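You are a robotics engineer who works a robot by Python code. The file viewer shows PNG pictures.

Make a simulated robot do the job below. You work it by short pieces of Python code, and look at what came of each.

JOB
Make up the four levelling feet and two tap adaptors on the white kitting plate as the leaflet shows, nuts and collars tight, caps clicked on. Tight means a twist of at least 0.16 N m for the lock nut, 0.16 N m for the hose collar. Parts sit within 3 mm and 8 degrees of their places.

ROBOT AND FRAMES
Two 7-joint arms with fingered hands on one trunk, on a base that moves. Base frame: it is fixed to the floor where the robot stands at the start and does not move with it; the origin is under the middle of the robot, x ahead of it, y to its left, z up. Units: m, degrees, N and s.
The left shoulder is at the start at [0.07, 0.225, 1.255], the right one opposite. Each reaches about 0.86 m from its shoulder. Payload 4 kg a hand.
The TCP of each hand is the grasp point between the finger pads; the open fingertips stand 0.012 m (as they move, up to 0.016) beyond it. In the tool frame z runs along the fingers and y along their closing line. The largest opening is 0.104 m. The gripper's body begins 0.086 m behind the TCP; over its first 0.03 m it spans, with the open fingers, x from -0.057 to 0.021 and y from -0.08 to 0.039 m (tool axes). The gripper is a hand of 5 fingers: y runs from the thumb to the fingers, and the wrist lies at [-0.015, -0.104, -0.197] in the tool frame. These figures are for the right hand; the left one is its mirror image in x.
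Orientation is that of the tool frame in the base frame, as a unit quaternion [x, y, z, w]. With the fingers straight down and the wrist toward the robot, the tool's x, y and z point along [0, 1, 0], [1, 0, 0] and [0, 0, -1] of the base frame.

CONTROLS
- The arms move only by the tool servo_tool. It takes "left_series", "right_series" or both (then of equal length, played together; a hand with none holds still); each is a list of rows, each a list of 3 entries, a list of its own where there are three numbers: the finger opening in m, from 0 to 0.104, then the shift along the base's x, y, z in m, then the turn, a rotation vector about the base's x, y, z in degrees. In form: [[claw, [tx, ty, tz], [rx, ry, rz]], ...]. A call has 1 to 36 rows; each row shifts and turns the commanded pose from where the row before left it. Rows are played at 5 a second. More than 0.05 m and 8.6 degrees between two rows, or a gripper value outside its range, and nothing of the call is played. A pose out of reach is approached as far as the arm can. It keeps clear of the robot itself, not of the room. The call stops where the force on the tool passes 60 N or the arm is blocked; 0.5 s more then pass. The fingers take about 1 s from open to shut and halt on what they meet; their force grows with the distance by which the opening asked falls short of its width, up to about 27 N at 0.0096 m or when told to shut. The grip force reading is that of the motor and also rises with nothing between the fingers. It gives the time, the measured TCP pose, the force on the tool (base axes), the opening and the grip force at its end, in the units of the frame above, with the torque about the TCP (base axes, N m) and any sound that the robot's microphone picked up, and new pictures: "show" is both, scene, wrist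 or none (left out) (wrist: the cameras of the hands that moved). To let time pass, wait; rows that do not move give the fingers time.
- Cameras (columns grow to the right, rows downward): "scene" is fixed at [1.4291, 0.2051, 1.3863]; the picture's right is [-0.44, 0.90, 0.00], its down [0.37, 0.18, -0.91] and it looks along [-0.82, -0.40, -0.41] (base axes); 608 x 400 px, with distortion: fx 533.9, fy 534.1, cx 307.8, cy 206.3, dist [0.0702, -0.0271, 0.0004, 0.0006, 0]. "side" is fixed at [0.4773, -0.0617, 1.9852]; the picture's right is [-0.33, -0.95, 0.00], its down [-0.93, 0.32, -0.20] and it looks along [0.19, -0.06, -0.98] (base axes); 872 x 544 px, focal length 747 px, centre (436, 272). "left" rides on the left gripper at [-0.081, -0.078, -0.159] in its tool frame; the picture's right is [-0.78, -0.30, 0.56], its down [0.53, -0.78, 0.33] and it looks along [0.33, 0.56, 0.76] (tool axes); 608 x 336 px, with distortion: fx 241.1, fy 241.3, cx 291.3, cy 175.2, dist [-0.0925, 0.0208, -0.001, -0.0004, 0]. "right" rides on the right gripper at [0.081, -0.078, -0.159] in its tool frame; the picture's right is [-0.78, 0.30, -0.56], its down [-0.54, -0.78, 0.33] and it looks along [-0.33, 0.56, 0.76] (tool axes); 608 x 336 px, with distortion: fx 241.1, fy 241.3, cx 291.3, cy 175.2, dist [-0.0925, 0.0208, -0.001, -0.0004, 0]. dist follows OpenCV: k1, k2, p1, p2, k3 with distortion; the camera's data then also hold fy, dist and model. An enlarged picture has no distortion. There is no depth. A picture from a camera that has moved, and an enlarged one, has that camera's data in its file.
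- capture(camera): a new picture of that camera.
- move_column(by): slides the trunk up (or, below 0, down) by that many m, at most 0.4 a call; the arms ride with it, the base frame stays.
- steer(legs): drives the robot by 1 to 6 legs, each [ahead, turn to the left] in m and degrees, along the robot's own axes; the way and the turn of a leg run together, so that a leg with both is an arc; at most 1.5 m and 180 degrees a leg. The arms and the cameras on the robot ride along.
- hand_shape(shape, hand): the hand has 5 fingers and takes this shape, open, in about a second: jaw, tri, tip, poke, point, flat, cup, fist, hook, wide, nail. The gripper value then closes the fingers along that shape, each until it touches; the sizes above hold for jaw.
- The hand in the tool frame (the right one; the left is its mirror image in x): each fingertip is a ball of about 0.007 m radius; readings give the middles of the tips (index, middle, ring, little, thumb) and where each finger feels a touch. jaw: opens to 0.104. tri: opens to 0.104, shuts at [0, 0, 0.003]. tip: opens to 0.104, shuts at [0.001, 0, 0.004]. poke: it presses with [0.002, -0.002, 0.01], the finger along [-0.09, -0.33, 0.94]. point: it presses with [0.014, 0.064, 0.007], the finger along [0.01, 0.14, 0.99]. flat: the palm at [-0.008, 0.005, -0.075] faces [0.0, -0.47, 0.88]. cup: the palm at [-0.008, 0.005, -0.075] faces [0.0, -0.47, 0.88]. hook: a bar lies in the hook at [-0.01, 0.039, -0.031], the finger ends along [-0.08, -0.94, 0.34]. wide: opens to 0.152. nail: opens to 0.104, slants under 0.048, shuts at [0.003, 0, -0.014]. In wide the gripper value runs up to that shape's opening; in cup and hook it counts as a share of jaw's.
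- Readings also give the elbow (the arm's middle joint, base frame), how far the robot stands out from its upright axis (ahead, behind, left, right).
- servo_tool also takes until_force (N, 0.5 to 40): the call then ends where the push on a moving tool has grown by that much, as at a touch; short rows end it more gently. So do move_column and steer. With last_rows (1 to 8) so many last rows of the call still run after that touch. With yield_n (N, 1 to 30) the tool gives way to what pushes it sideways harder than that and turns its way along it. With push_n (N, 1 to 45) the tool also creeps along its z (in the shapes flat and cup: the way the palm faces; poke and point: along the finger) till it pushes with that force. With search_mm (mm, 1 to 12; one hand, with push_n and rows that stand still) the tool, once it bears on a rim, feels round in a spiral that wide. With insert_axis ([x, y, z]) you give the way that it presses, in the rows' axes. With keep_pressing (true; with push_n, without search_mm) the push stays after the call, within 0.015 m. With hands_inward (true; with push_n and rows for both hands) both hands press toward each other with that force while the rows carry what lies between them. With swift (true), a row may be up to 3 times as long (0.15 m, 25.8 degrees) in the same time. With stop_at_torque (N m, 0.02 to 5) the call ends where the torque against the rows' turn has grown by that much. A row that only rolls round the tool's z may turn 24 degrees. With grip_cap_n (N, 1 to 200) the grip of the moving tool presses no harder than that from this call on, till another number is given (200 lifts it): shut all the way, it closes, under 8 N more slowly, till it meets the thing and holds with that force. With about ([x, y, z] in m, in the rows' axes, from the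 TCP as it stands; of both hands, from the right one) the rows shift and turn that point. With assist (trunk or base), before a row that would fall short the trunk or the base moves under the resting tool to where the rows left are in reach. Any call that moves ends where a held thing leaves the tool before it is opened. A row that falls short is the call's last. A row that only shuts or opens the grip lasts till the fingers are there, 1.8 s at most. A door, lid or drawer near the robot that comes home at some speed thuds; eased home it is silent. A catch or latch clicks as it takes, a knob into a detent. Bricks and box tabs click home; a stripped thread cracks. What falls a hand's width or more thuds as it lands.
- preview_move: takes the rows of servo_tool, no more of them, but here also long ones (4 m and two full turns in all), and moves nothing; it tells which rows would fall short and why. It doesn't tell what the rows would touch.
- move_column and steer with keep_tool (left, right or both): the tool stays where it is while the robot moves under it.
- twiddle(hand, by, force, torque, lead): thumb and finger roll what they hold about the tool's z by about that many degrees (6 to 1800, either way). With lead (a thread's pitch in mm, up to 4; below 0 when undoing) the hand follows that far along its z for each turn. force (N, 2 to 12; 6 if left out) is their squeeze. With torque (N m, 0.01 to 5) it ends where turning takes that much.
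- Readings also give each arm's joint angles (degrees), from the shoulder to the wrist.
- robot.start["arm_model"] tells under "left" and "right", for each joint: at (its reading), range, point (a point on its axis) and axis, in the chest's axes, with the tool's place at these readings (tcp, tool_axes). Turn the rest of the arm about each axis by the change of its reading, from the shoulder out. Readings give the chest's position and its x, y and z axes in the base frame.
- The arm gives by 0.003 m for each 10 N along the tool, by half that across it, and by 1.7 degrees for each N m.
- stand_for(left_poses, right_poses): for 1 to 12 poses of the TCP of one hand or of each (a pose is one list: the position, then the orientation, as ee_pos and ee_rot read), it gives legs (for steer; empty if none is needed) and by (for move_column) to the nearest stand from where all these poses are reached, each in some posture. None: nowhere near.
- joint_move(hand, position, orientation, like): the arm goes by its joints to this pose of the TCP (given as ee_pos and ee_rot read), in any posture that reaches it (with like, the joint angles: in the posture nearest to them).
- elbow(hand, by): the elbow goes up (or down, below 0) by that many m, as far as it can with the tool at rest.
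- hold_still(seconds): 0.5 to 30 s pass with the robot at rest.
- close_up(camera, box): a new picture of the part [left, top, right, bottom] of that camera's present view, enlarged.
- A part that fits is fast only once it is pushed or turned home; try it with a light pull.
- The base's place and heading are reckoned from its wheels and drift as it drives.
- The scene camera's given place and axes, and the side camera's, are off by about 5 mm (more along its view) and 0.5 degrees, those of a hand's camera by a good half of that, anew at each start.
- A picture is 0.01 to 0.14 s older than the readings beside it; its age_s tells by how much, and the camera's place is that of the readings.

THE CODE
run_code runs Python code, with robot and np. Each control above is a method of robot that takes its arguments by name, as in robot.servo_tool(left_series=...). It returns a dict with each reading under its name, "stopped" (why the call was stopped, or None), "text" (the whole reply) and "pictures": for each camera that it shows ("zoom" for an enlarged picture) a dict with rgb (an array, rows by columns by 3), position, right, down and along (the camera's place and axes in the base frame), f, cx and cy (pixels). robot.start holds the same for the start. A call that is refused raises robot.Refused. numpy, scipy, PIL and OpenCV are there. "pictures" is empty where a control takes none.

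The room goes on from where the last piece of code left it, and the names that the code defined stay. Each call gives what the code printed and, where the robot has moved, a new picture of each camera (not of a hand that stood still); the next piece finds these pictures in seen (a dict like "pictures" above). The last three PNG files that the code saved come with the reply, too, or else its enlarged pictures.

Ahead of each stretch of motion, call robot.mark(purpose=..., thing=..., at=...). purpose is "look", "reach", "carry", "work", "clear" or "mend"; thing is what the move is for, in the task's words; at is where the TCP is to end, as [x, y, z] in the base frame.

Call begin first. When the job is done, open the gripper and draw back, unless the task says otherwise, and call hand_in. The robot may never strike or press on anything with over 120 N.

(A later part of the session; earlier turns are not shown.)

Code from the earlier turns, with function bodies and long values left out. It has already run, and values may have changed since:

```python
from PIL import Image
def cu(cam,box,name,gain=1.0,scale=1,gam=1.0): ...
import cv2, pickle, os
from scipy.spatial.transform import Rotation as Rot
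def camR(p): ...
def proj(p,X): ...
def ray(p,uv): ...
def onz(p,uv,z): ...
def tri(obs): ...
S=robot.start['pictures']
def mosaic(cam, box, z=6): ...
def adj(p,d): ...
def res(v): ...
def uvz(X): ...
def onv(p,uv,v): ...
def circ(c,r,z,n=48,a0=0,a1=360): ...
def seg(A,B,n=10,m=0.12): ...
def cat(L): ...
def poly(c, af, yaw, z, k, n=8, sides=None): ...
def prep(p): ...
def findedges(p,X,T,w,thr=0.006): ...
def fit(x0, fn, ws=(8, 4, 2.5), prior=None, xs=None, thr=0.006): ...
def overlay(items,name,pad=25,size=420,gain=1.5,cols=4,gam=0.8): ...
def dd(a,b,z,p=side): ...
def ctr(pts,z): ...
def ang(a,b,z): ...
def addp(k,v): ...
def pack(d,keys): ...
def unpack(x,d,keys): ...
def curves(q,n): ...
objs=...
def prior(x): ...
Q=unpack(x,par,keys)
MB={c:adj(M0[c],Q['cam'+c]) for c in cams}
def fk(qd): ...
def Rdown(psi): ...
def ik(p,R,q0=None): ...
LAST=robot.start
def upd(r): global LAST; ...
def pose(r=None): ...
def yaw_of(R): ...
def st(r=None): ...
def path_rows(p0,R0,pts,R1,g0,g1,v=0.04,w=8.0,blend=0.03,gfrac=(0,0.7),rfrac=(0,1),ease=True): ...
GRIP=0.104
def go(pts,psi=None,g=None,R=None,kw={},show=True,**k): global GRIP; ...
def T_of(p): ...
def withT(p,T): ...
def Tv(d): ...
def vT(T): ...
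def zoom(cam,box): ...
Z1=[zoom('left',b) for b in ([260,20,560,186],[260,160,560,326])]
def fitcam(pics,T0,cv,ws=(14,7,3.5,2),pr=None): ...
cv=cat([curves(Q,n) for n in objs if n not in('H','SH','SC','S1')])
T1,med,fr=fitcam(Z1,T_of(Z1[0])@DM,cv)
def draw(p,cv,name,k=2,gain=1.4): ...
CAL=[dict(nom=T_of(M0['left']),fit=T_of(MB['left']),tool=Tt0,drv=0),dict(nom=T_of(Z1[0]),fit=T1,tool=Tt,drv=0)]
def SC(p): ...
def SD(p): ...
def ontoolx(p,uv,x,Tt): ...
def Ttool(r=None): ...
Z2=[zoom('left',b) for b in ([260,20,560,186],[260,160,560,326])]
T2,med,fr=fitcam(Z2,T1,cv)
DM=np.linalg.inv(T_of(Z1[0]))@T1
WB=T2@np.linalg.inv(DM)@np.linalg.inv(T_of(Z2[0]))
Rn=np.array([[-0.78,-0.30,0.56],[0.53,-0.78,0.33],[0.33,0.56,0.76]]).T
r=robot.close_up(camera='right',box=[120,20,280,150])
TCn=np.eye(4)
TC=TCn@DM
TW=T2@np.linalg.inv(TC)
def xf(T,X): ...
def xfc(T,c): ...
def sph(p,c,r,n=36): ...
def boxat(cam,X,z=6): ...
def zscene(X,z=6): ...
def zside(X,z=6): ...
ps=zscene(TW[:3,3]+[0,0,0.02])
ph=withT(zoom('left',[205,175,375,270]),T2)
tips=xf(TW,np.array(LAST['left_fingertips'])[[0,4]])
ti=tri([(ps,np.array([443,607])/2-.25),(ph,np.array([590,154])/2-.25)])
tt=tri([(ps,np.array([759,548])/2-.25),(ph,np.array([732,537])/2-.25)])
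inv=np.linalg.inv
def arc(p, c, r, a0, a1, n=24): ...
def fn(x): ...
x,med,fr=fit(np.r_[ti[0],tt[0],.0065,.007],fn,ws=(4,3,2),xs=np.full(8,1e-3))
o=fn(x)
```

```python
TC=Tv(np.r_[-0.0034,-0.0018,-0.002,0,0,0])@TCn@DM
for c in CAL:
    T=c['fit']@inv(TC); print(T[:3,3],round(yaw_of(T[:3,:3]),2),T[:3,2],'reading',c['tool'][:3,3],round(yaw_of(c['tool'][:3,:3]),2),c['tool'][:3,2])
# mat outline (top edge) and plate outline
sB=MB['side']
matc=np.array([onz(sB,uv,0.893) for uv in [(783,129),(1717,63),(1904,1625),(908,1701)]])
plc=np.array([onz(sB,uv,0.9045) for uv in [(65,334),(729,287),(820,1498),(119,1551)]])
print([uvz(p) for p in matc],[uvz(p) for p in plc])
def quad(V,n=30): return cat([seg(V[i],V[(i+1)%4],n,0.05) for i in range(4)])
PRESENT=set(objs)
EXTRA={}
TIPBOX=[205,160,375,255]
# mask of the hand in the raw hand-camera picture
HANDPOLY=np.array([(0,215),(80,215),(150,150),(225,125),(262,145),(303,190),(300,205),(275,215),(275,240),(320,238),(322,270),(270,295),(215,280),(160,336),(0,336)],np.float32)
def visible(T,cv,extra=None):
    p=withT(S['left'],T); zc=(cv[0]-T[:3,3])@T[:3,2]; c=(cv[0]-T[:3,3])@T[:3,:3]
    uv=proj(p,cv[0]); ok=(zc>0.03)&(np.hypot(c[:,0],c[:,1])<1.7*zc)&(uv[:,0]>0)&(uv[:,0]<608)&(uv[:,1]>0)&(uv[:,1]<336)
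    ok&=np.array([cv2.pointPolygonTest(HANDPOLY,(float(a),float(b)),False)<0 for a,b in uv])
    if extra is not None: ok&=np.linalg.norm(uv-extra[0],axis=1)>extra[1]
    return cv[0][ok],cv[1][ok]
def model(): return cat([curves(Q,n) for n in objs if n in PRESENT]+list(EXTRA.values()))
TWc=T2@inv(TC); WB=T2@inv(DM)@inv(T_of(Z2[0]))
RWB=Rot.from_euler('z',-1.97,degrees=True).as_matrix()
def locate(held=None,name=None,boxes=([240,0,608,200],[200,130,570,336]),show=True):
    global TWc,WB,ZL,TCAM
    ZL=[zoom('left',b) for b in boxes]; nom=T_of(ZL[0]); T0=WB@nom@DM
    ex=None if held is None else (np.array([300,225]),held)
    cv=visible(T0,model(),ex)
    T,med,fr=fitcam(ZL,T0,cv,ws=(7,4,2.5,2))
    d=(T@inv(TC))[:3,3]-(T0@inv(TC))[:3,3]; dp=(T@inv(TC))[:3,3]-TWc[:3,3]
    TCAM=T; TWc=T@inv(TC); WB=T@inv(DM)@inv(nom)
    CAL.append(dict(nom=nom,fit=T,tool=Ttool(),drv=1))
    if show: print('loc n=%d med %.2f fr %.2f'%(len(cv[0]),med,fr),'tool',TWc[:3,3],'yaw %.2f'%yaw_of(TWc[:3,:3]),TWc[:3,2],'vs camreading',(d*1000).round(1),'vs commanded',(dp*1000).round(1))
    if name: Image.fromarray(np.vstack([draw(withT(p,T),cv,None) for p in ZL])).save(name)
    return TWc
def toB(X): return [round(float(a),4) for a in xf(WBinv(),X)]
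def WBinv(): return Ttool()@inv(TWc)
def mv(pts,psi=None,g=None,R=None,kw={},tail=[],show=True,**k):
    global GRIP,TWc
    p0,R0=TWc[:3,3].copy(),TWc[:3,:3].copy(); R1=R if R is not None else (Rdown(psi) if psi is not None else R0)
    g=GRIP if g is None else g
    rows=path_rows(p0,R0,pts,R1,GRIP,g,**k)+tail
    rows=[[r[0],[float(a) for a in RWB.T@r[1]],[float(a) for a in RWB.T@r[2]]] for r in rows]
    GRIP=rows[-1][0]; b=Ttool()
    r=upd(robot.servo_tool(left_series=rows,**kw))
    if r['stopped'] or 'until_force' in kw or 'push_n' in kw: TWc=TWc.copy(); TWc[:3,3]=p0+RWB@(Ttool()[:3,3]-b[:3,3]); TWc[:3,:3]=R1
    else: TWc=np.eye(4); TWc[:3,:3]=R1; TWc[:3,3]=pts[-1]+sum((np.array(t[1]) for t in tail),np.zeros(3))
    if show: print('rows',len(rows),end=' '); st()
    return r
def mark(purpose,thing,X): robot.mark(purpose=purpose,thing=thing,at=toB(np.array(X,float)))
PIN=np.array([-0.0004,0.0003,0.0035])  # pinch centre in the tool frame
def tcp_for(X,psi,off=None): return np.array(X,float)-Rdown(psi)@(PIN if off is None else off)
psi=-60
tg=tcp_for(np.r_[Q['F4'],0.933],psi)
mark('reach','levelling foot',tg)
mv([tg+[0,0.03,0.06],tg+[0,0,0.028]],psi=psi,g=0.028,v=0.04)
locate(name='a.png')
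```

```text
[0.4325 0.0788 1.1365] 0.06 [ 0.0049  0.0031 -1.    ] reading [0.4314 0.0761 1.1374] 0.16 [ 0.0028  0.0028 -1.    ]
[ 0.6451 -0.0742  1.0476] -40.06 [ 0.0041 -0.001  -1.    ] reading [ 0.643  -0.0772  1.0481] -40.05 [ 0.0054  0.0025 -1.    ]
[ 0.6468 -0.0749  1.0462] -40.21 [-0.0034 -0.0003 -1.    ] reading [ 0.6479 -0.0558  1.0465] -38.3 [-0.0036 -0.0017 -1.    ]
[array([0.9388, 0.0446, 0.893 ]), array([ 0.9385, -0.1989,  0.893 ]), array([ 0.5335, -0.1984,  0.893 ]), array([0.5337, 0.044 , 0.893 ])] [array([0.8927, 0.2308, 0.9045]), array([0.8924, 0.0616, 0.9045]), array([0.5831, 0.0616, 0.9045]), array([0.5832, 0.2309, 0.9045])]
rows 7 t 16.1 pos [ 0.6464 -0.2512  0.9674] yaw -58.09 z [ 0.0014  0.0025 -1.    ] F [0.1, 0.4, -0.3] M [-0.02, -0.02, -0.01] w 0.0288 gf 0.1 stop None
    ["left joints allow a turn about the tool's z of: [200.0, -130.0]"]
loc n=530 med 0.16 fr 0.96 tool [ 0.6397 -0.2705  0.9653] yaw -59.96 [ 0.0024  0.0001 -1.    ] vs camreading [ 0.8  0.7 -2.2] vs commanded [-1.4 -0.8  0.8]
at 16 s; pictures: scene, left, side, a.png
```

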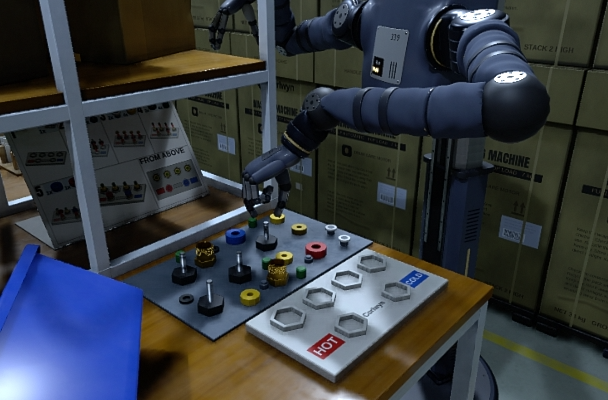

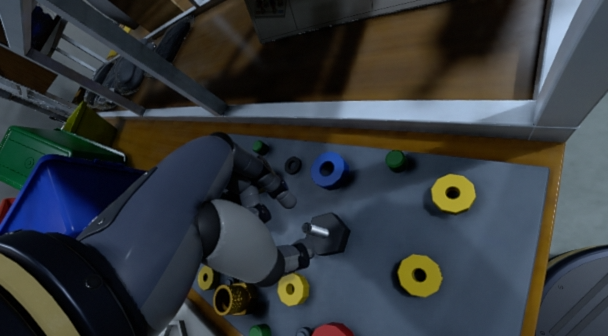

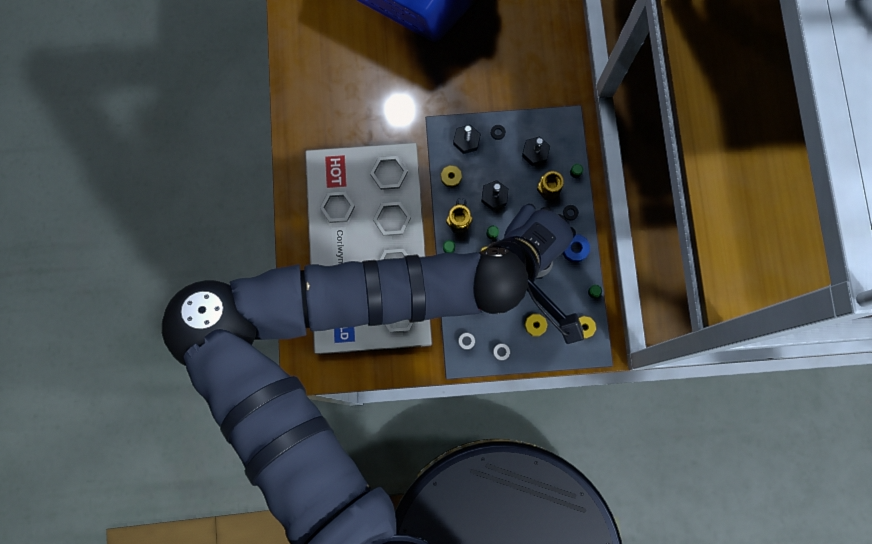

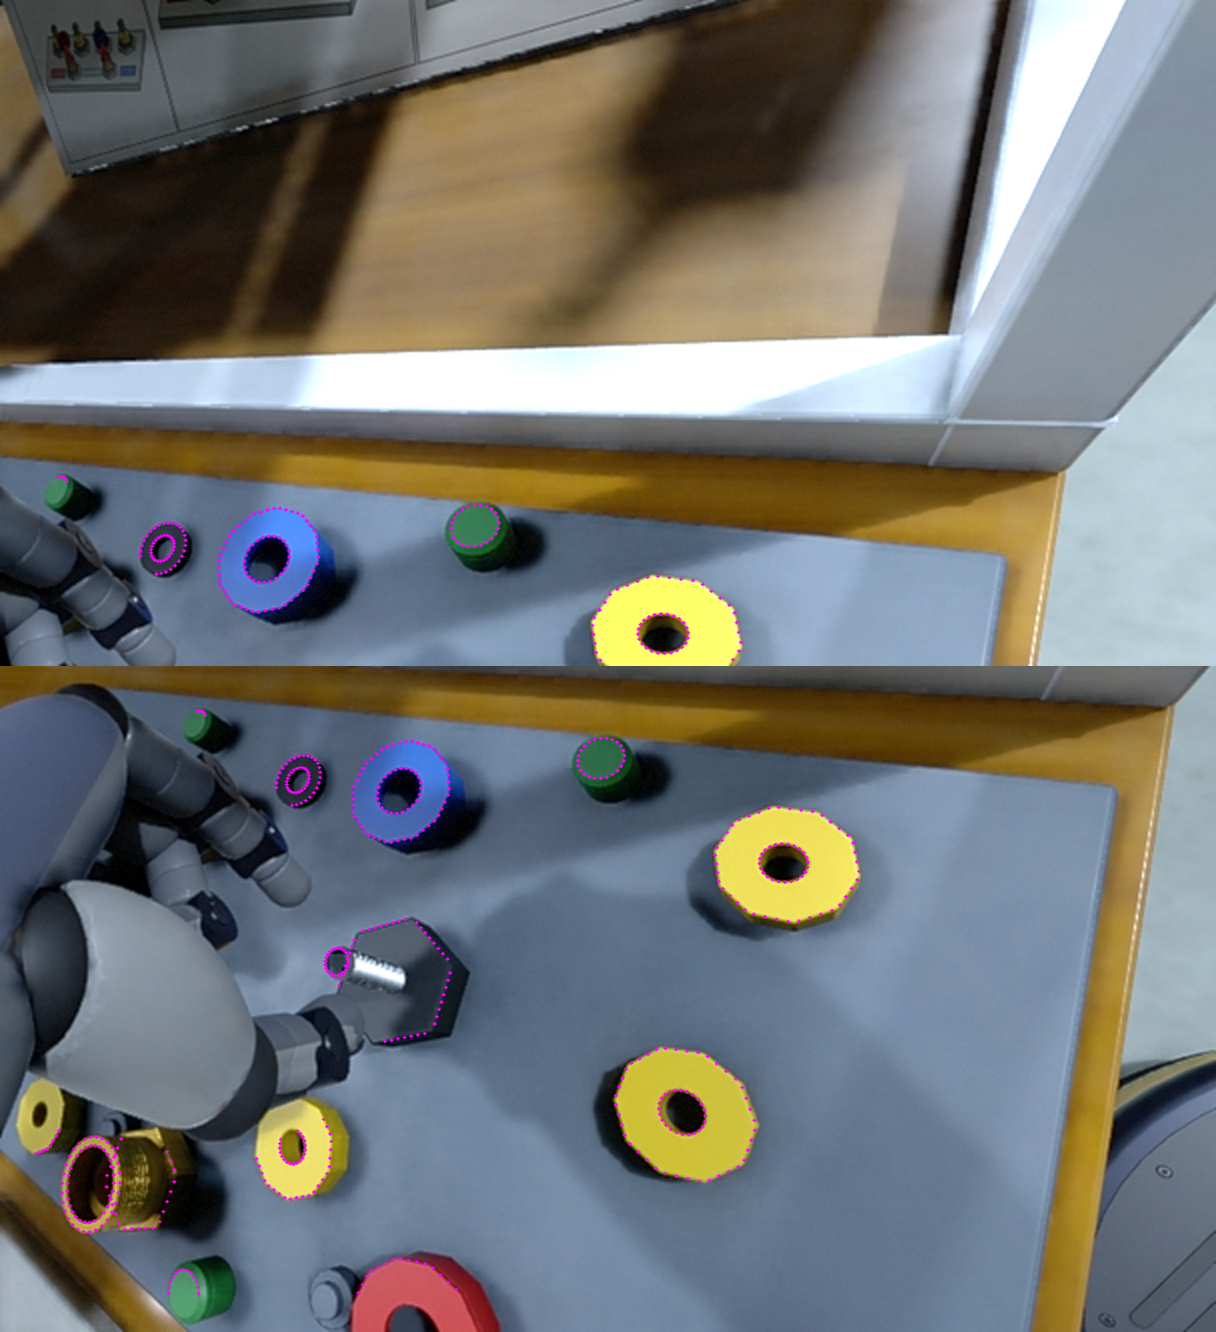

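```python
mv([tg],psi=psi,v=0.015)
BX=([200,130,570,336],[280,60,608,240])
locate(boxes=BX)
def views(X,name='a.png',cvs=None,hb=[225,175,385,263],gain=1.6):
    global ps,ph
    ps=zscene(X); ph=withT(zoom('left',hb),TCAM)
    if name: Image.fromarray(np.vstack([draw(p,cvs(p) if cvs else None,None,gain=gain) for p in (ps,ph)])).save(name)
def tipsW(): return xf(TWc,np.array(LAST['left_fingertips'])[[0,4]])
views(tg,cvs=lambda p:cat([sph(p,t,r_) for t,r_ in zip(tipsW(),(.0068,.0079))]))
print(LAST['left_fingertips'], xf(inv(TWc),np.r_[Q['F4'],0.933]))
```

```text
rows 2 t 16.9 pos [ 0.6456 -0.2509  0.9379] yaw -58.09 z [ 0.0038  0.0011 -1.    ] F [0.7, 0.2, -0.3] M [-0.04, -0.03, -0.02] w 0.0288 gf 0.1 stop None
    ["left joints allow a turn about the tool's z of: [200.0, -130.0]"]
loc n=451 med 0.18 fr 0.97 tool [ 0.6408 -0.27    0.9363] yaw -60.03 [ 0.0022 -0.0001 -1.    ] vs camreading [-0.4  0.3  0. ] vs commanded [-0.3 -0.3 -0.2]
[[-0.0003, 0.0206, 0.0036], [0.0096, -0.0045, -0.0474], [0.0252, -0.0073, -0.0545], [0.0351, -0.0082, -0.0617], [0.0002, -0.0216, 0.0027]] [0.     0.0002 0.0033]
at 17 s; pictures: scene, left, side, a.png
```

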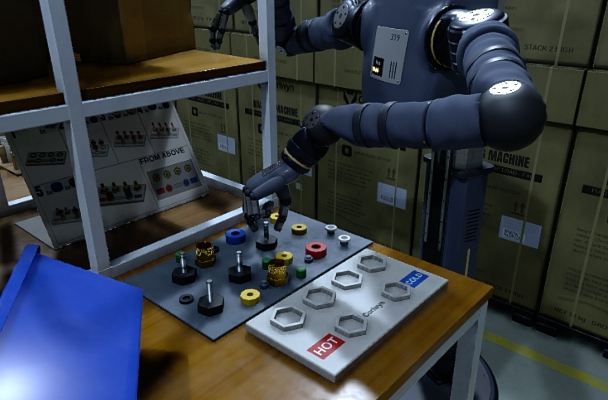

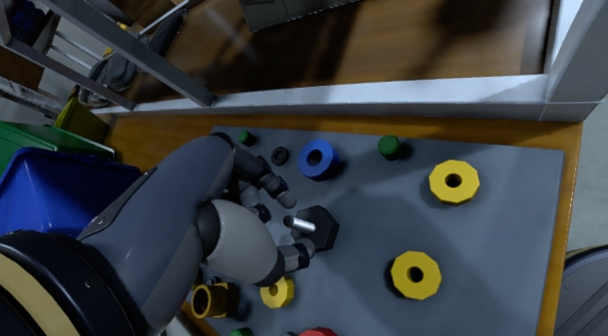

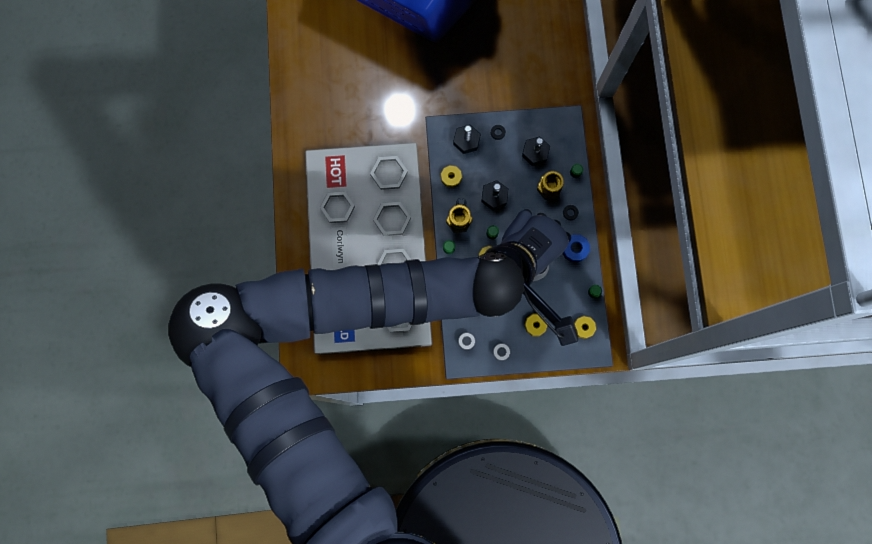

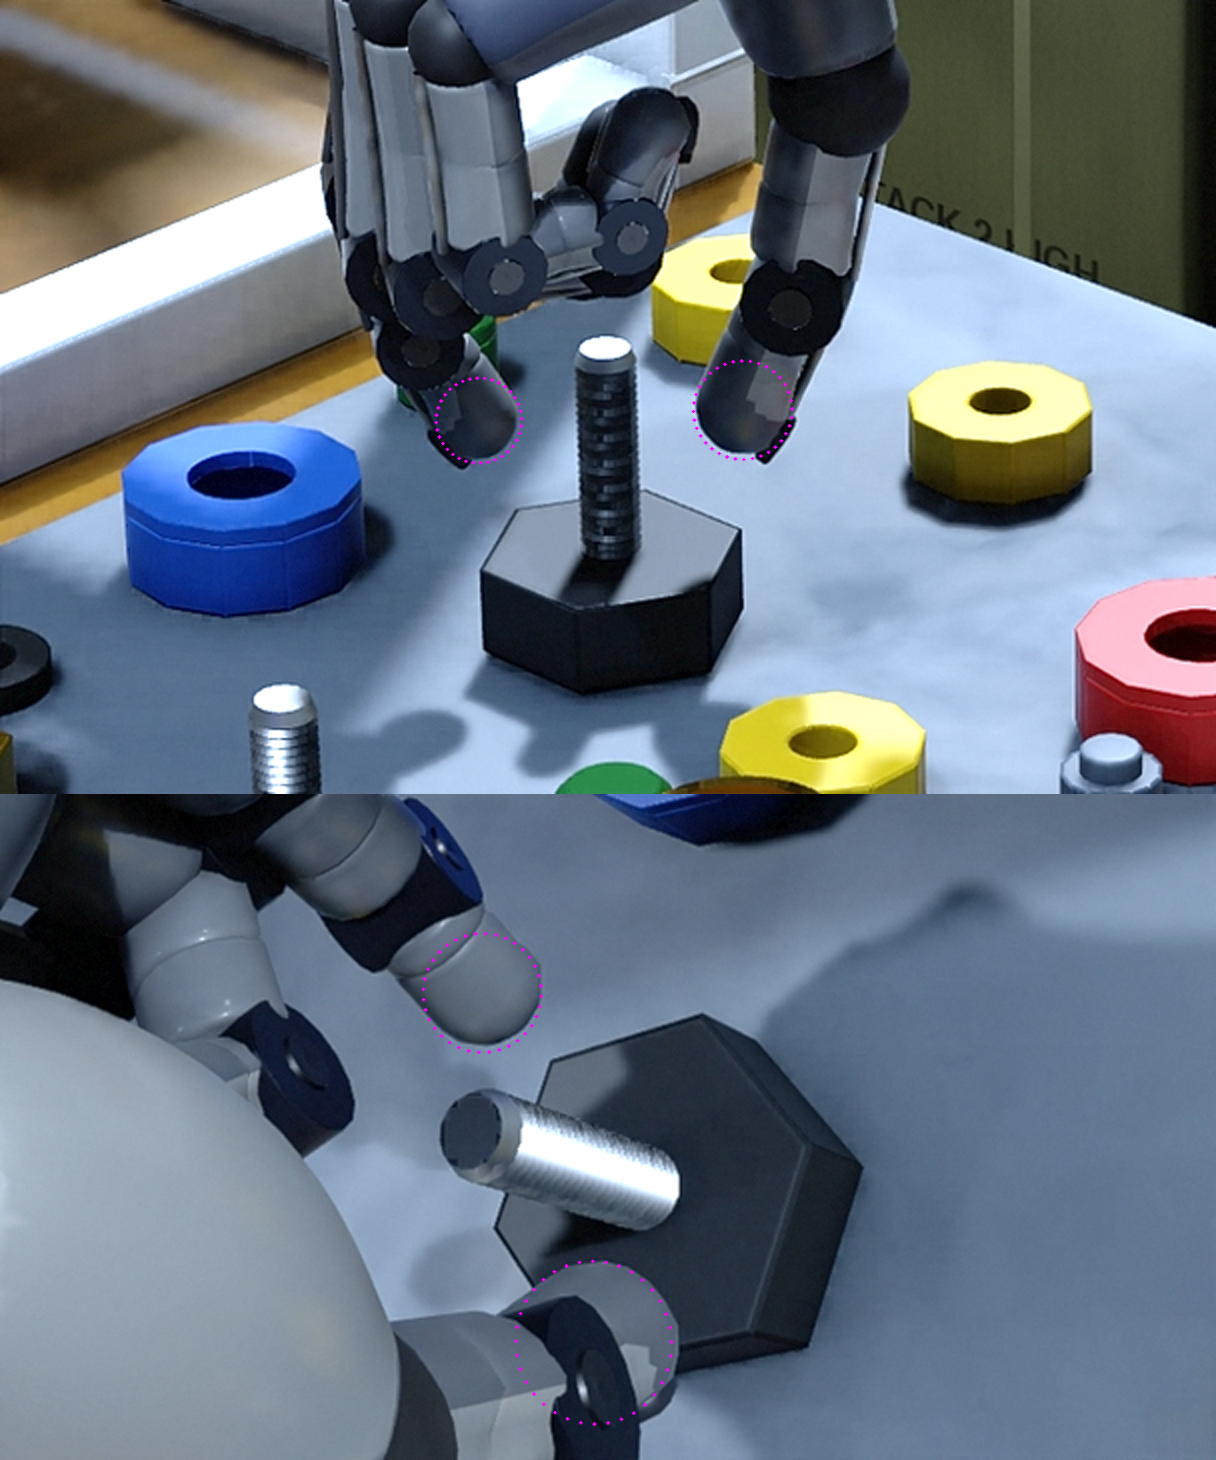

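```python
def grip(g,cap=None,n=1,show=True,kw={}):
    global GRIP
    k=dict(kw)
    if cap: k['grip_cap_n']=cap
    r=upd(robot.servo_tool(left_series=[[g,[0,0,0],[0,0,0]]]*n,**k)); GRIP=g
    if show: st(); print('   tips',np.array(r['left_fingertips'])[[0,4]].tolist())
    return r
ZM=0.8932
O=(0,0)
def cylsil(pl,r,z0,z1,n=10):
    # silhouette lines of an upright cylinder for a camera at pl (part frame)
    d=np.hypot(*pl[:2]); a=np.arctan2(pl[1],pl[0]); b=np.arccos(min(1,r/d))
    return cat([seg([r*np.cos(t),r*np.sin(t),z0],[r*np.cos(t),r*np.sin(t),z1],n,0.05) for t in (a+b,a-b)])
def facing(pl,af,k): return [i for i in range(k) if pl[0]*np.cos(2*np.pi*i/k)+pl[1]*np.sin(2*np.pi*i/k)>af/2+0.1*np.hypot(*pl[:2])]
def prism(pl,af,k,z0,z1,n=8,vert=True):
    f=facing(pl,af,k); L=[poly(O,af,0,z1,k,n),poly(O,af,0,z0,k,n,sides=f)]
    if vert:
        R=af/2/np.cos(np.pi/k)
        for j in sorted(set([(2*i+s)%(2*k) for i in f for s in(-1,1)])):
            a=j*np.pi/k; L.append(seg([R*np.cos(a),R*np.sin(a),z0],[R*np.cos(a),R*np.sin(a),z1],4,0.2))
    return cat(L)
def near(pl,r,z,n=14,half=75):
    a=np.degrees(np.arctan2(pl[1],pl[0])); return circ(O,r,z,n,a-half,a+half)
def partmodel(kind,pl):
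    if kind=='F': return cat([prism(pl,.0378,6,0,.0161),circ(O,.004,.052,20),near(pl,.0049,.0161,8)])
    if kind=='A': return cat([prism(pl,.0335,6,0,.0131,5),circ(O,.0151,.0373,36),circ(O,.0122,.0373,36)])
    if kind=='N': return cat([prism(pl,.0306,10,0,.0119,4,False),circ(O,.0053,.0119,24)])
    if kind=='K': return cat([prism(pl,.0387,12,0,.0159,4,False),circ(O,.0089,.0159,30)])
    if kind=='C': return cat([circ(O,.0068,.0169,24),near(pl,.0087,0,14),cylsil(pl,.0087,0.001,.014,6)])
    if kind=='W': return cat([circ(O,.0116,.016,36),circ(O,.0069,.016,30),near(pl,.0116,.013,12,60)])
    if kind=='R': return cat([circ(O,.0115,.0049,36),circ(O,.0058,.0049,30),near(pl,.0115,0,12,60)])
def Tpart(xy,z,yaw=0): return Tv(np.r_[xy[0],xy[1],z,0,0,np.radians(yaw)])
def unhidden(p,cv,T):
    # drop points behind the two pinching fingers
    tp=np.array(LAST['left_fingertips']); ok=np.ones(len(cv[0]),bool); o=np.array(p['position']); d=cv[0]-o; L=np.linalg.norm(d,axis=1); d=d/L[:,None]
    for t,r_,sg in ((tp[0],.0075,1),(tp[4],.0088,-1)):
        for s in np.linspace(0,0.04,9):
            c=xf(TWc,t+s*np.array([0,sg*0.42,-0.9])); a=d@(c-o); dist=np.linalg.norm(c-o-d*a[:,None],axis=1)
            ok&=~((dist<r_+s*0.05)&(a<L+0.002))
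    return ok
def fitpart(kind,T0,pics,ws=(12,7,4,2.5),name='a.png',hand=True,tiltw=0.0,gain=1.8,show=True):
    loc=[]
    for p in pics:
        c=partmodel(kind,xf(inv(T0),p['position']))
        if hand: ok=unhidden(p,xfc(T0,c),T0); c=(c[0][ok],c[1][ok])
        loc.append(c)
    def fn(d): T=T0@Tv(d); return [(p,xfc(T,c)) for p,c in zip(pics,loc)]
    rot=kind in 'CWR'
    d,med,fr=fit(np.zeros(6),fn,ws=ws,xs=np.r_[[1e-3]*3,[0.03]*3],prior=lambda d:np.r_[d[3:5]*(3+tiltw),d[5]*(1000 if rot else 1)])
    T=T0@Tv(d); tl=np.degrees(T[:2,2])
    if show: print(kind,'bottom',T[:3,3],'yaw %.1f'%np.degrees(np.arctan2(T[1,0],T[0,0])),'tilt',tl.round(1),'med %.2f fr %.2f'%(med,fr),'in tool',(xf(inv(TWc),T[:3,3])*1000).round(1))
    if name: overlay(fn(d),name,size=600,gain=gain,pad=50)
    return T
grip(0.0,cap=10)
locate(boxes=BX); views(tg,name=None)
TP=fitpart('F',Tpart(Q['F4'],ZM,Q['yF4'][0]-60),[ps,ph]); print(Q['F4'],Q['yF4']-60)
```

```text
t 18.6 pos [ 0.6457 -0.2504  0.9381] yaw -58.09 z [ 0.0038  0.0011 -1.    ] F [0.0, -1.0, -0.5] M [-0.01, -0.05, -0.01] w 0.0068 gf 9.6 stop None
    ["left joints allow a turn about the tool's z of: [200.0, -130.0]"]
   tips [[-0.0014, 0.0091, 0.0038], [-0.0007, -0.0105, 0.0019]]
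loc n=453 med 0.20 fr 0.89 tool [ 0.6409 -0.2696  0.9365] yaw -59.98 [ 0.0025 -0.0002 -1.    ] vs camreading [-0.1 -0.  -0.1] vs commanded [0.1 0.4 0.2]
F bottom [ 0.6404 -0.2682  0.8938] yaw -16.7 tilt [ 0.7 -1.5] med 0.39 fr 0.77 in tool [ 0.2 -1.4 42.7]
[ 0.6409 -0.2701] [-14.3628]
at 19 s; pictures: scene, left, side, a.png
```

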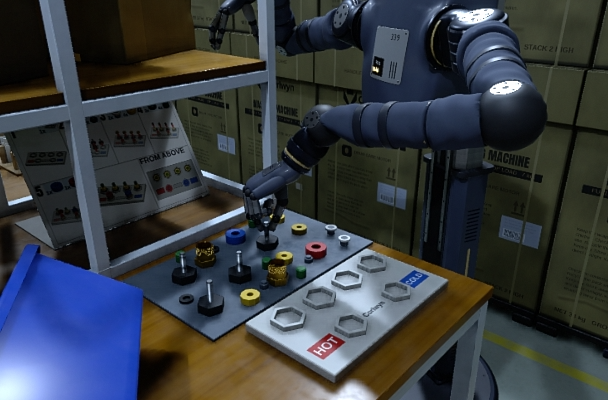

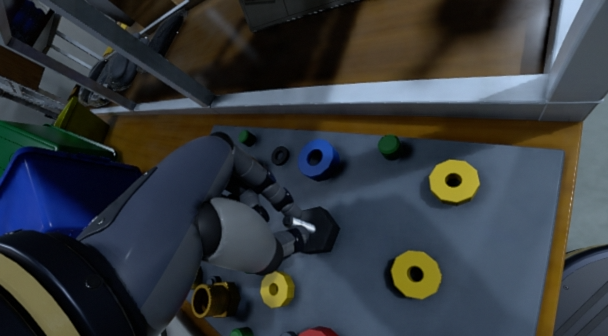

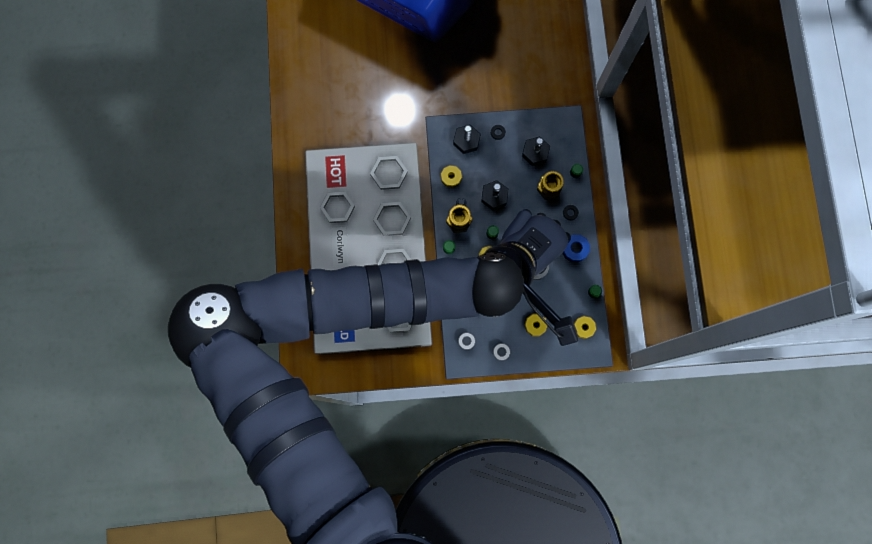

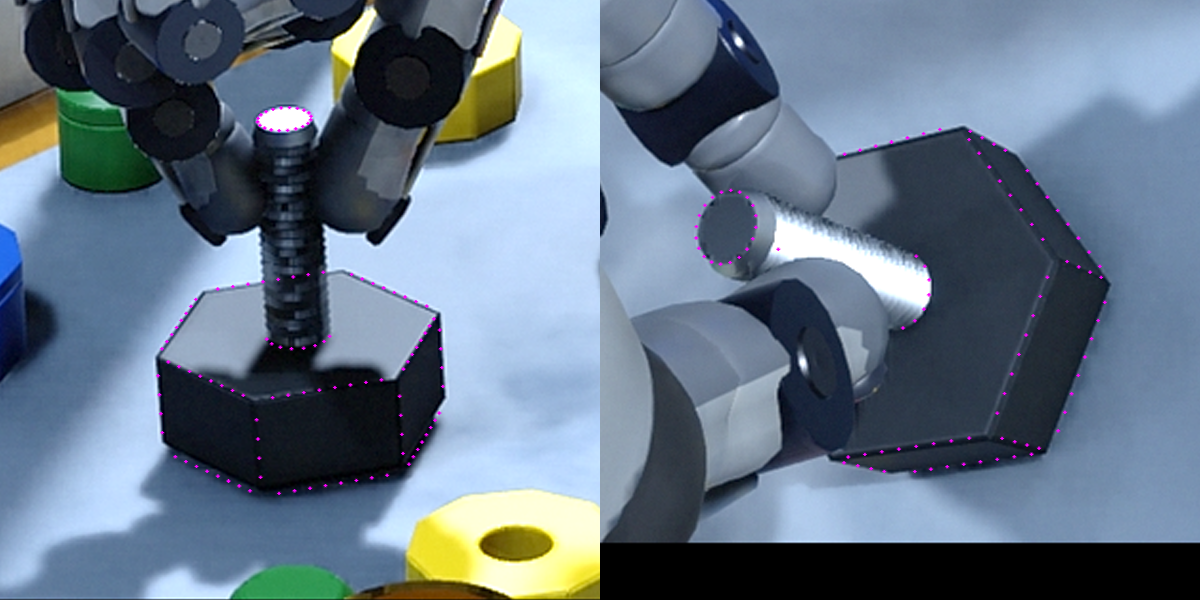

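```python
ZP=0.9054; YS=Q['ys'][0]
def tool_for(Tpart_goal,Tin): return Tpart_goal@inv(Tin)
HT=inv(TWc)@TP; PRESENT.discard('F4')
G=tool_for(Tpart(Q['S4'],0.922,YS),HT); p0=TWc[:3,3]
mark('carry','levelling foot',G[:3,3]-[0,0,0.0166])
mv([p0+[0,0,0.042],G[:3,3]+[0,0,0.014],G[:3,3]],R=G[:3,:3],v=0.035,rfrac=(0.2,0.9))
locate(boxes=BX,held=55,name='b.png'); views(G[:3,3]-[0,0,0.025],name=None)
TP=fitpart('F',TWc@HT,[ps,ph]); print(Q['S4'],YS)
```

```text
rows 9 t 20.9 pos [ 0.6351 -0.0395  0.9659] yaw -56.17 z [ 0.0108 -0.0218 -0.9997] F [0.5, -0.4, -0.3] M [0.0, 0.0, -0.01] w 0.0062 gf 10.1 stop None
    ["left joints allow a turn about the tool's z of: [210.0, -40.0]"]
loc n=1165 med 0.19 fr 0.98 tool [ 0.6349 -0.057   0.9652] yaw -57.94 [ 0.0099 -0.022  -0.9997] vs camreading [0.5 1.  1.4] vs commanded [-1.3  0.6  0.5]
F bottom [ 0.6351 -0.0566  0.922 ] yaw -16.0 tilt [ 0.1 -0.2] med 0.47 fr 0.71 in tool [ 0.5 -1.3 43.3]
[ 0.6363 -0.0575] -14.673185954637821
at 21 s; pictures: scene, left, side, b.png, a.png
```

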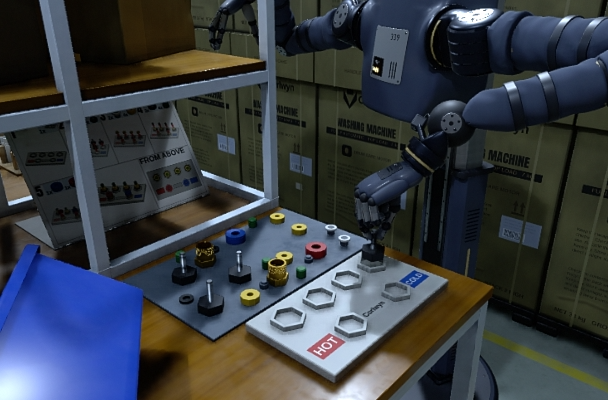

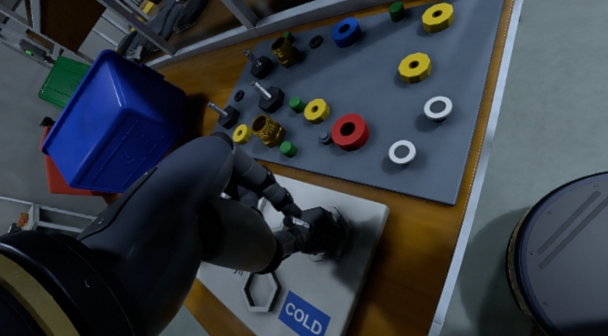

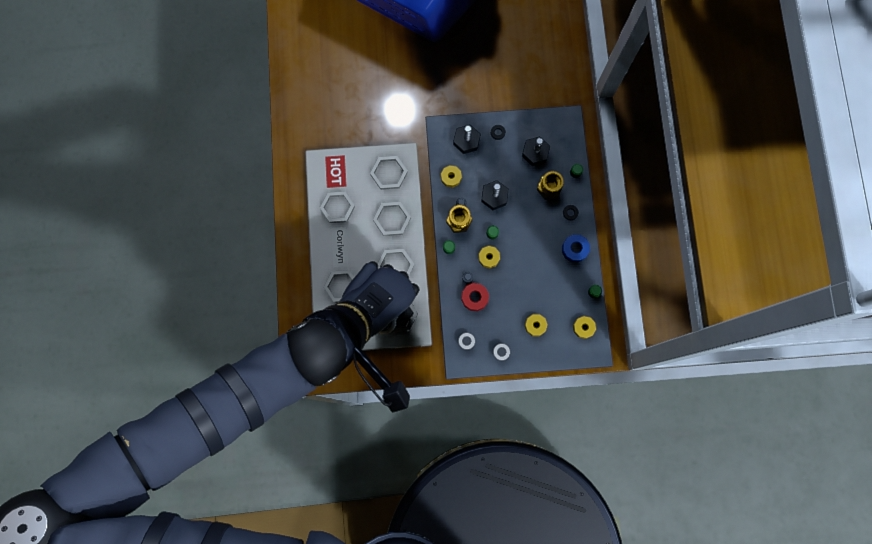

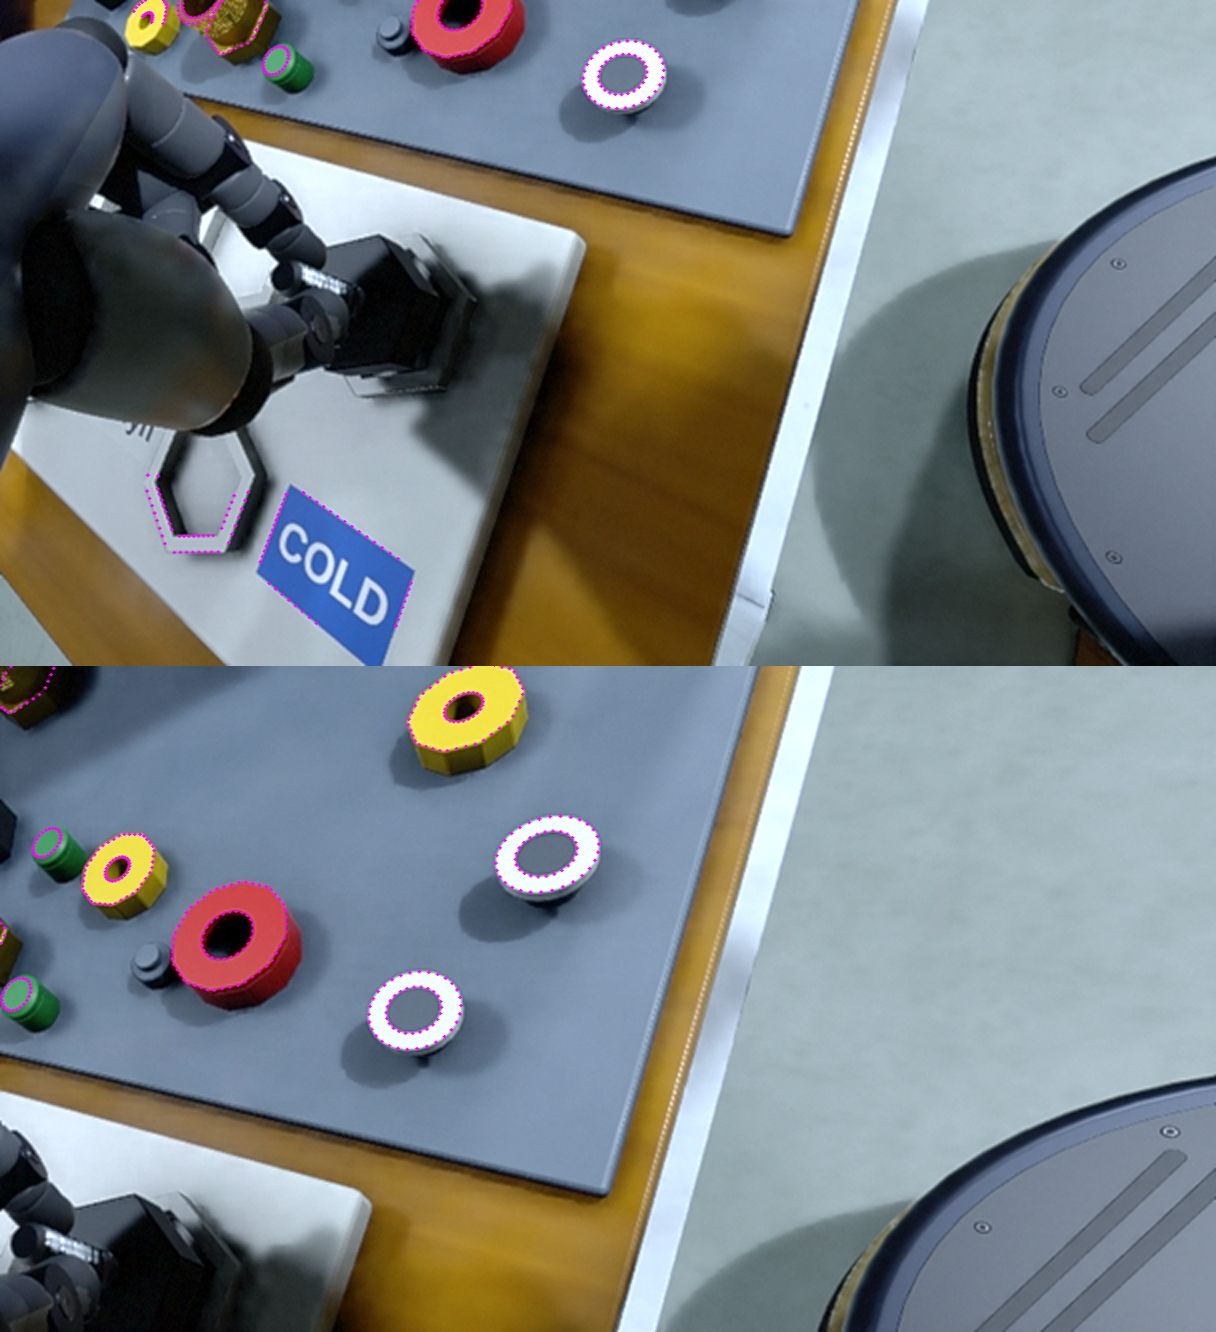

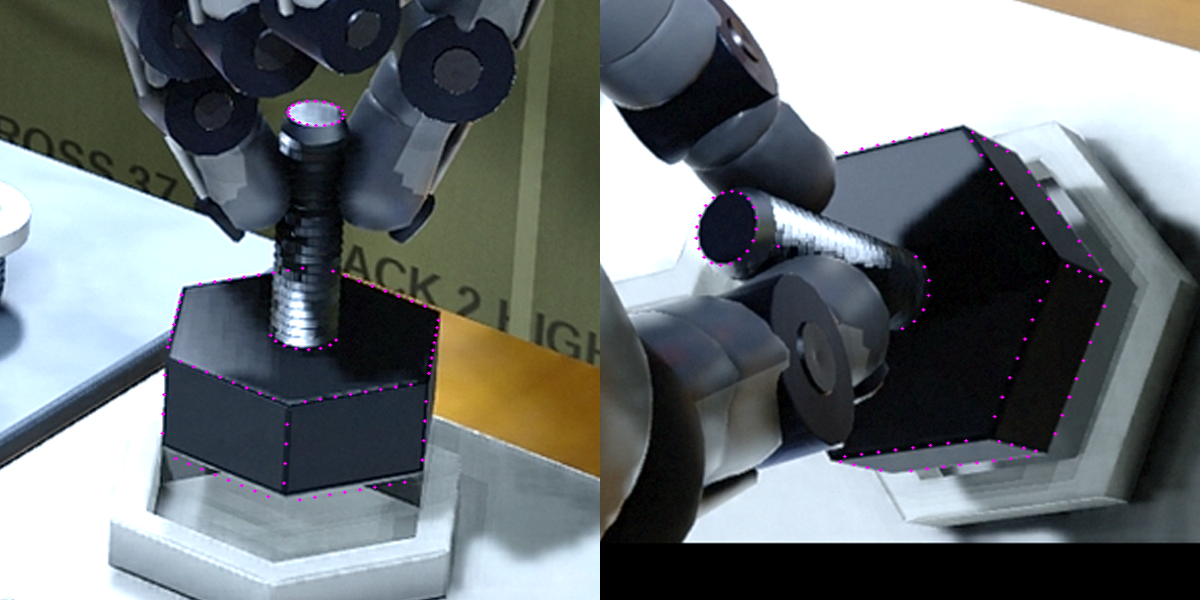

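```python
def insert(Tgoal,zmid,over=0.001,f=4,v=0.005,tail=[],kw={}):
    global HT
    HT=inv(TWc)@TP; G=tool_for(Tgoal,HT)
    a=G[:3,3]+[0,0,zmid-Tgoal[2,3]]; b=G[:3,3]-[0,0,over]
    L1=np.linalg.norm(a-TWc[:3,3]); fr=L1/(L1+np.linalg.norm(a-b))
    return mv([a,b],R=G[:3,:3],v=v,blend=0.001,rfrac=(0,fr),ease=False,kw=dict(until_force=f,**kw),tail=tail)
insert(Tpart(Q['S4'],ZP,YS),0.918,over=0.002)
locate(boxes=BX,held=55); views(TWc[:3,3]-[0,0,0.025],name=None)
TP=fitpart('F',TWc@HT,[ps,ph]); print(Q['S4'],YS)
```

```text
rows 4 t 22.5 pos [ 0.6353 -0.04    0.9492] yaw -54.83 z [ 0.0129 -0.0274 -0.9995] F [-0.6, 0.0, 0.3] M [0.0, 0.0, -0.01] w 0.0062 gf 10.2 stop stopped in row 4 (left hand): the force on the tool changed by as much as was asked; the commanded pose now lies on the row's line, as far along as the tool got
    ["left joints allow a turn about the tool's z of: [0.0, -120.0]", "stopped in row 4 (left hand): the force on the tool changed by as much as was asked; the commanded pose now lies on the row's line, as far along as the tool got"]
loc n=1128 med 0.17 fr 0.99 tool [ 0.6358 -0.058   0.9482] yaw -56.64 [ 0.0139 -0.0272 -0.9995] vs camreading [-0.3 -0.4 -1.5] vs commanded [ 0.7 -0.5 -0.3]
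F bottom [ 0.6362 -0.0578  0.9051] yaw -15.0 tilt [-0.3 -0. ] med 0.50 fr 0.72 in tool [ 0.6 -1.3 43.1]
[ 0.6363 -0.0575] -14.673185954637821
at 23 s; pictures: scene, left, side, a.png
```

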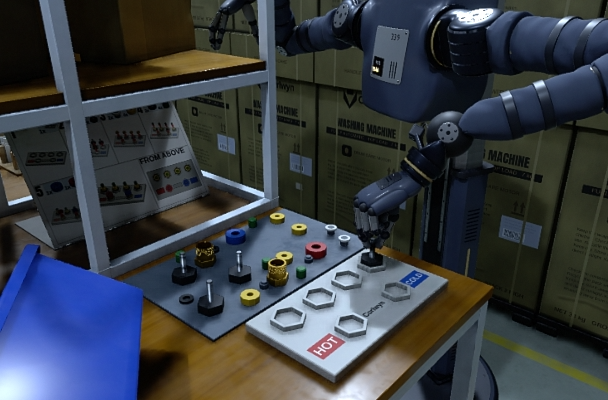

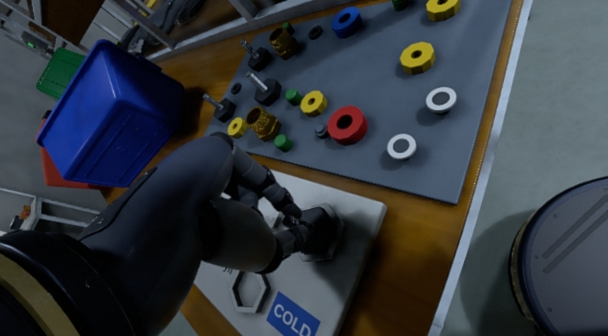

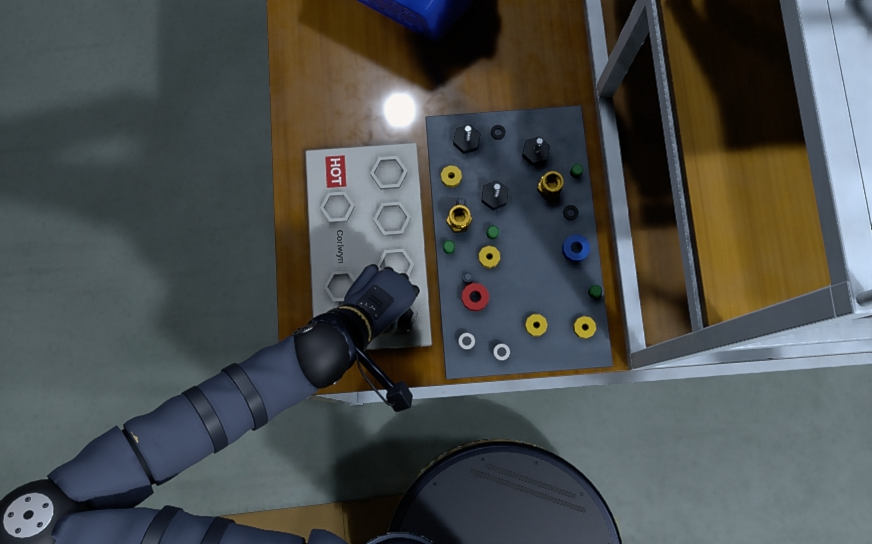

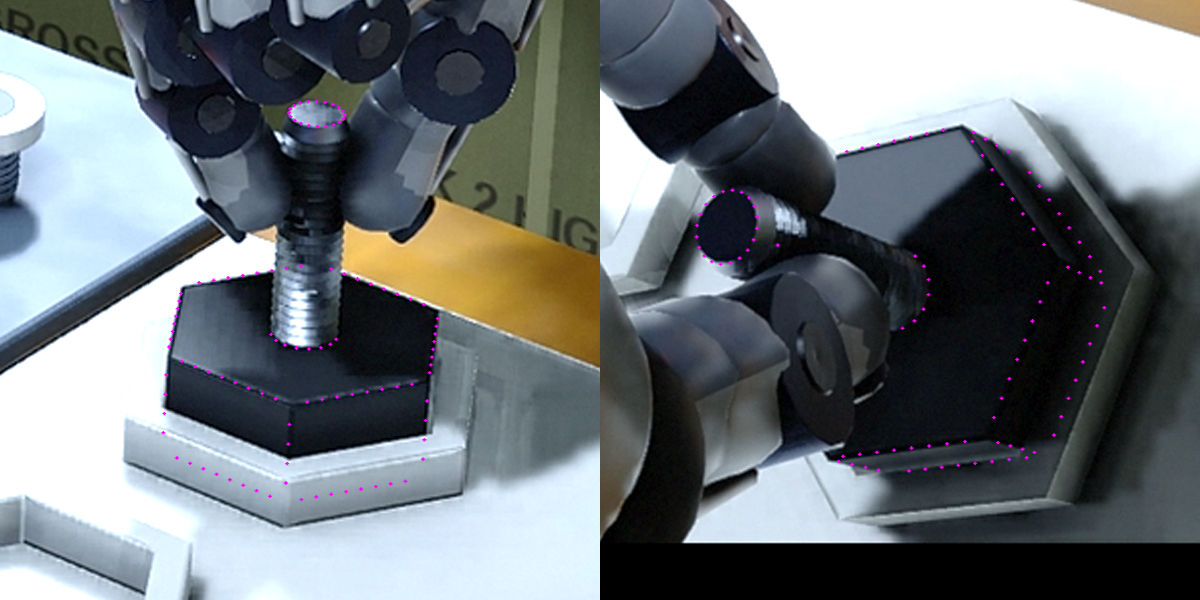

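```python
# mat height from the parts' lower edges in the start pictures
def fnz(x):
    o=[]
    for c in ('scene','right','left'):
        p=MB[c]; L=[]
        for n in ['F1','F2','F3','F4','N1','N3','N4','blue','red']:
            af,k={'F':(.0378,6),'N':(.0306,10)}.get(n[0],(.0387,12)); T=Tpart(Q[n],0,Q['y'+n][0])
            L.append(xfc(T,poly(O,af,0,x['FN'.find(n[0])],k,5,sides=facing(xf(inv(T),p['position']),af,k))))
        o.append((p,cat(L)))
    return o
print('mat z',fit([.8935]*3,fnz,ws=(4,2)))
def release(g,thing,up):
    mark('clear',thing,TWc[:3,3]+[0,0,up]); grip(g,show=False)
def reach(n,z,psi,g,thing,up=0.03,hover=0.028,via=None,off=None,v=0.04,**k):
    global tg
    tg=tcp_for(np.r_[Q[n][:2],z],psi,off); p0=TWc[:3,3].copy(); h=tg+[0,0,hover]
    mark('reach',thing,tg)
    zt=max(p0[2]+up,h[2]+0.012)
    pts=([np.r_[p0[:2],zt]] if up>0 else [])+([np.r_[h[:2],zt if via is None else via]])+[h]
    mv(pts,psi=psi,g=g,v=v,rfrac=(0.15,0.9),gfrac=(0.2,0.8),blend=0.025,**k)
    locate(boxes=BX)
def take(n,kind,yaw0,cap=10,name='a.png'):
    global TP,HT
    mv([tg],R=Rdown(psi),v=0.015,show=False)
    grip(0.0,cap=cap); PRESENT.discard(n)
    locate(boxes=BX,held=50); views(np.r_[Q[n],TWc[2,3]-0.015],name=None)
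    TP=fitpart(kind,Tpart(Q[n],ZM,yaw0),[ps,ph],name=name); HT=inv(TWc)@TP
def carry(kind,Tg,zc,thing,drop,name='b.png',v=0.035,held=55):
    global TP,HT
    G=tool_for(Tg,HT); p0=TWc[:3,3].copy(); dz=zc-TP[2,3]
    mark('carry',thing,G[:3,3]-[0,0,drop])
    zt=max(p0[2]+dz,G[2,3]+0.008)
    mv([np.r_[p0[:2],zt],np.r_[G[:2,3],zt],G[:3,3]],R=G[:3,:3],v=v,rfrac=(0.2,0.9),blend=0.02)
    locate(boxes=BX,held=held); views(Tg[:3,3]+[0,0,0.008],name=None)
    TP=fitpart(kind,TWc@HT,[ps,ph],name=name); HT=inv(TWc)@TP; print('   off mm',((TP[:3,3]-Tg[:3,3])*1000).round(1))
def check(kind,name='c.png',held=55):
    global TP
    locate(boxes=BX,held=held); views(xf(TWc,HT[:3,3])+[0,0,0.015],name=None)
    TP=fitpart(kind,TWc@HT,[ps,ph],name=name)
PLACED={'S4':TP}
release(0.028,'levelling foot',0.03)
psi=-50
reach('F3',0.933,psi,0.028,'levelling foot',up=0.035)
take('F3','F',Q['yF3'][0])
carry('F',Tpart(Q['S3'],0.922,YS),0.943,'levelling foot',0.0166)
```

```text
mat z (array([0.8941, 0.8933, 0.8931]), np.float64(0.385147008422555), np.float64(0.9200819672131147))
rows 9 t 26.3 pos [ 0.7694 -0.23    0.9655] yaw -48.16 z [ 0.0003 -0.0063 -1.    ] F [-1.0, -0.2, 0.6] M [-0.01, -0.03, 0.0] w 0.0292 gf 0.0 stop None
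    ["left joints allow a turn about the tool's z of: [170.0, -160.0]"]
loc n=605 med 0.20 fr 0.95 tool [ 0.7639 -0.2517  0.9632] yaw -50.15 [-0.0038 -0.0066 -1.    ] vs camreading [ 0.  -0.9  1.1] vs commanded [ 2.   0.4 -1.3]
t 28.9 pos [ 0.7668 -0.2306  0.9387] yaw -48.31 z [ 0.0042  0.0059 -1.    ] F [-1.0, -0.8, 1.0] M [0.01, -0.01, -0.01] w 0.0034 gf 4.3 stop None
    ["left joints allow a turn about the tool's z of: [170.0, -160.0]"]
   tips [[-0.001, 0.0081, 0.0048], [0.0006, -0.0114, 0.0036]]
loc n=518 med 0.20 fr 0.96 tool [ 0.762  -0.2527  0.9368] yaw -50.17 [ 0.0026  0.0054 -1.    ] vs camreading [0.7 0.5 0.7] vs commanded [ 0.1 -0.5  0.3]
F bottom [ 0.761  -0.2514  0.8936] yaw 3.8 tilt [1.5 0.1] med 0.38 fr 0.71 in tool [-0.2 -1.5 43.2]
rows 9 t 31.2 pos [ 0.7039 -0.0585  0.9664] yaw -66.36 z [ 0.0318 -0.0056 -0.9995] F [-0.1, -0.5, -1.1] M [0.03, 0.04, 0.0] w 0.0 gf 4.8 stop None
    ["left joints allow a turn about the tool's z of: [180.0, -150.0]"]
loc n=1085 med 0.22 fr 0.95 tool [ 0.7046 -0.0777  0.9654] yaw -68.24 [ 0.0301 -0.0067 -0.9995] vs camreading [-1.   0.4 -0.1] vs commanded [-1.1 -0.7  0.2]
F bottom [ 0.7059 -0.074   0.9203] yaw -17.3 tilt [-2.2  0.5] med 0.51 fr 0.70 in tool [ 1.5 -3.8 45.1]
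   off mm [-0.3  1.9 -1.7]
at 31 s; pictures: scene, left, side, a.png, b.png
```

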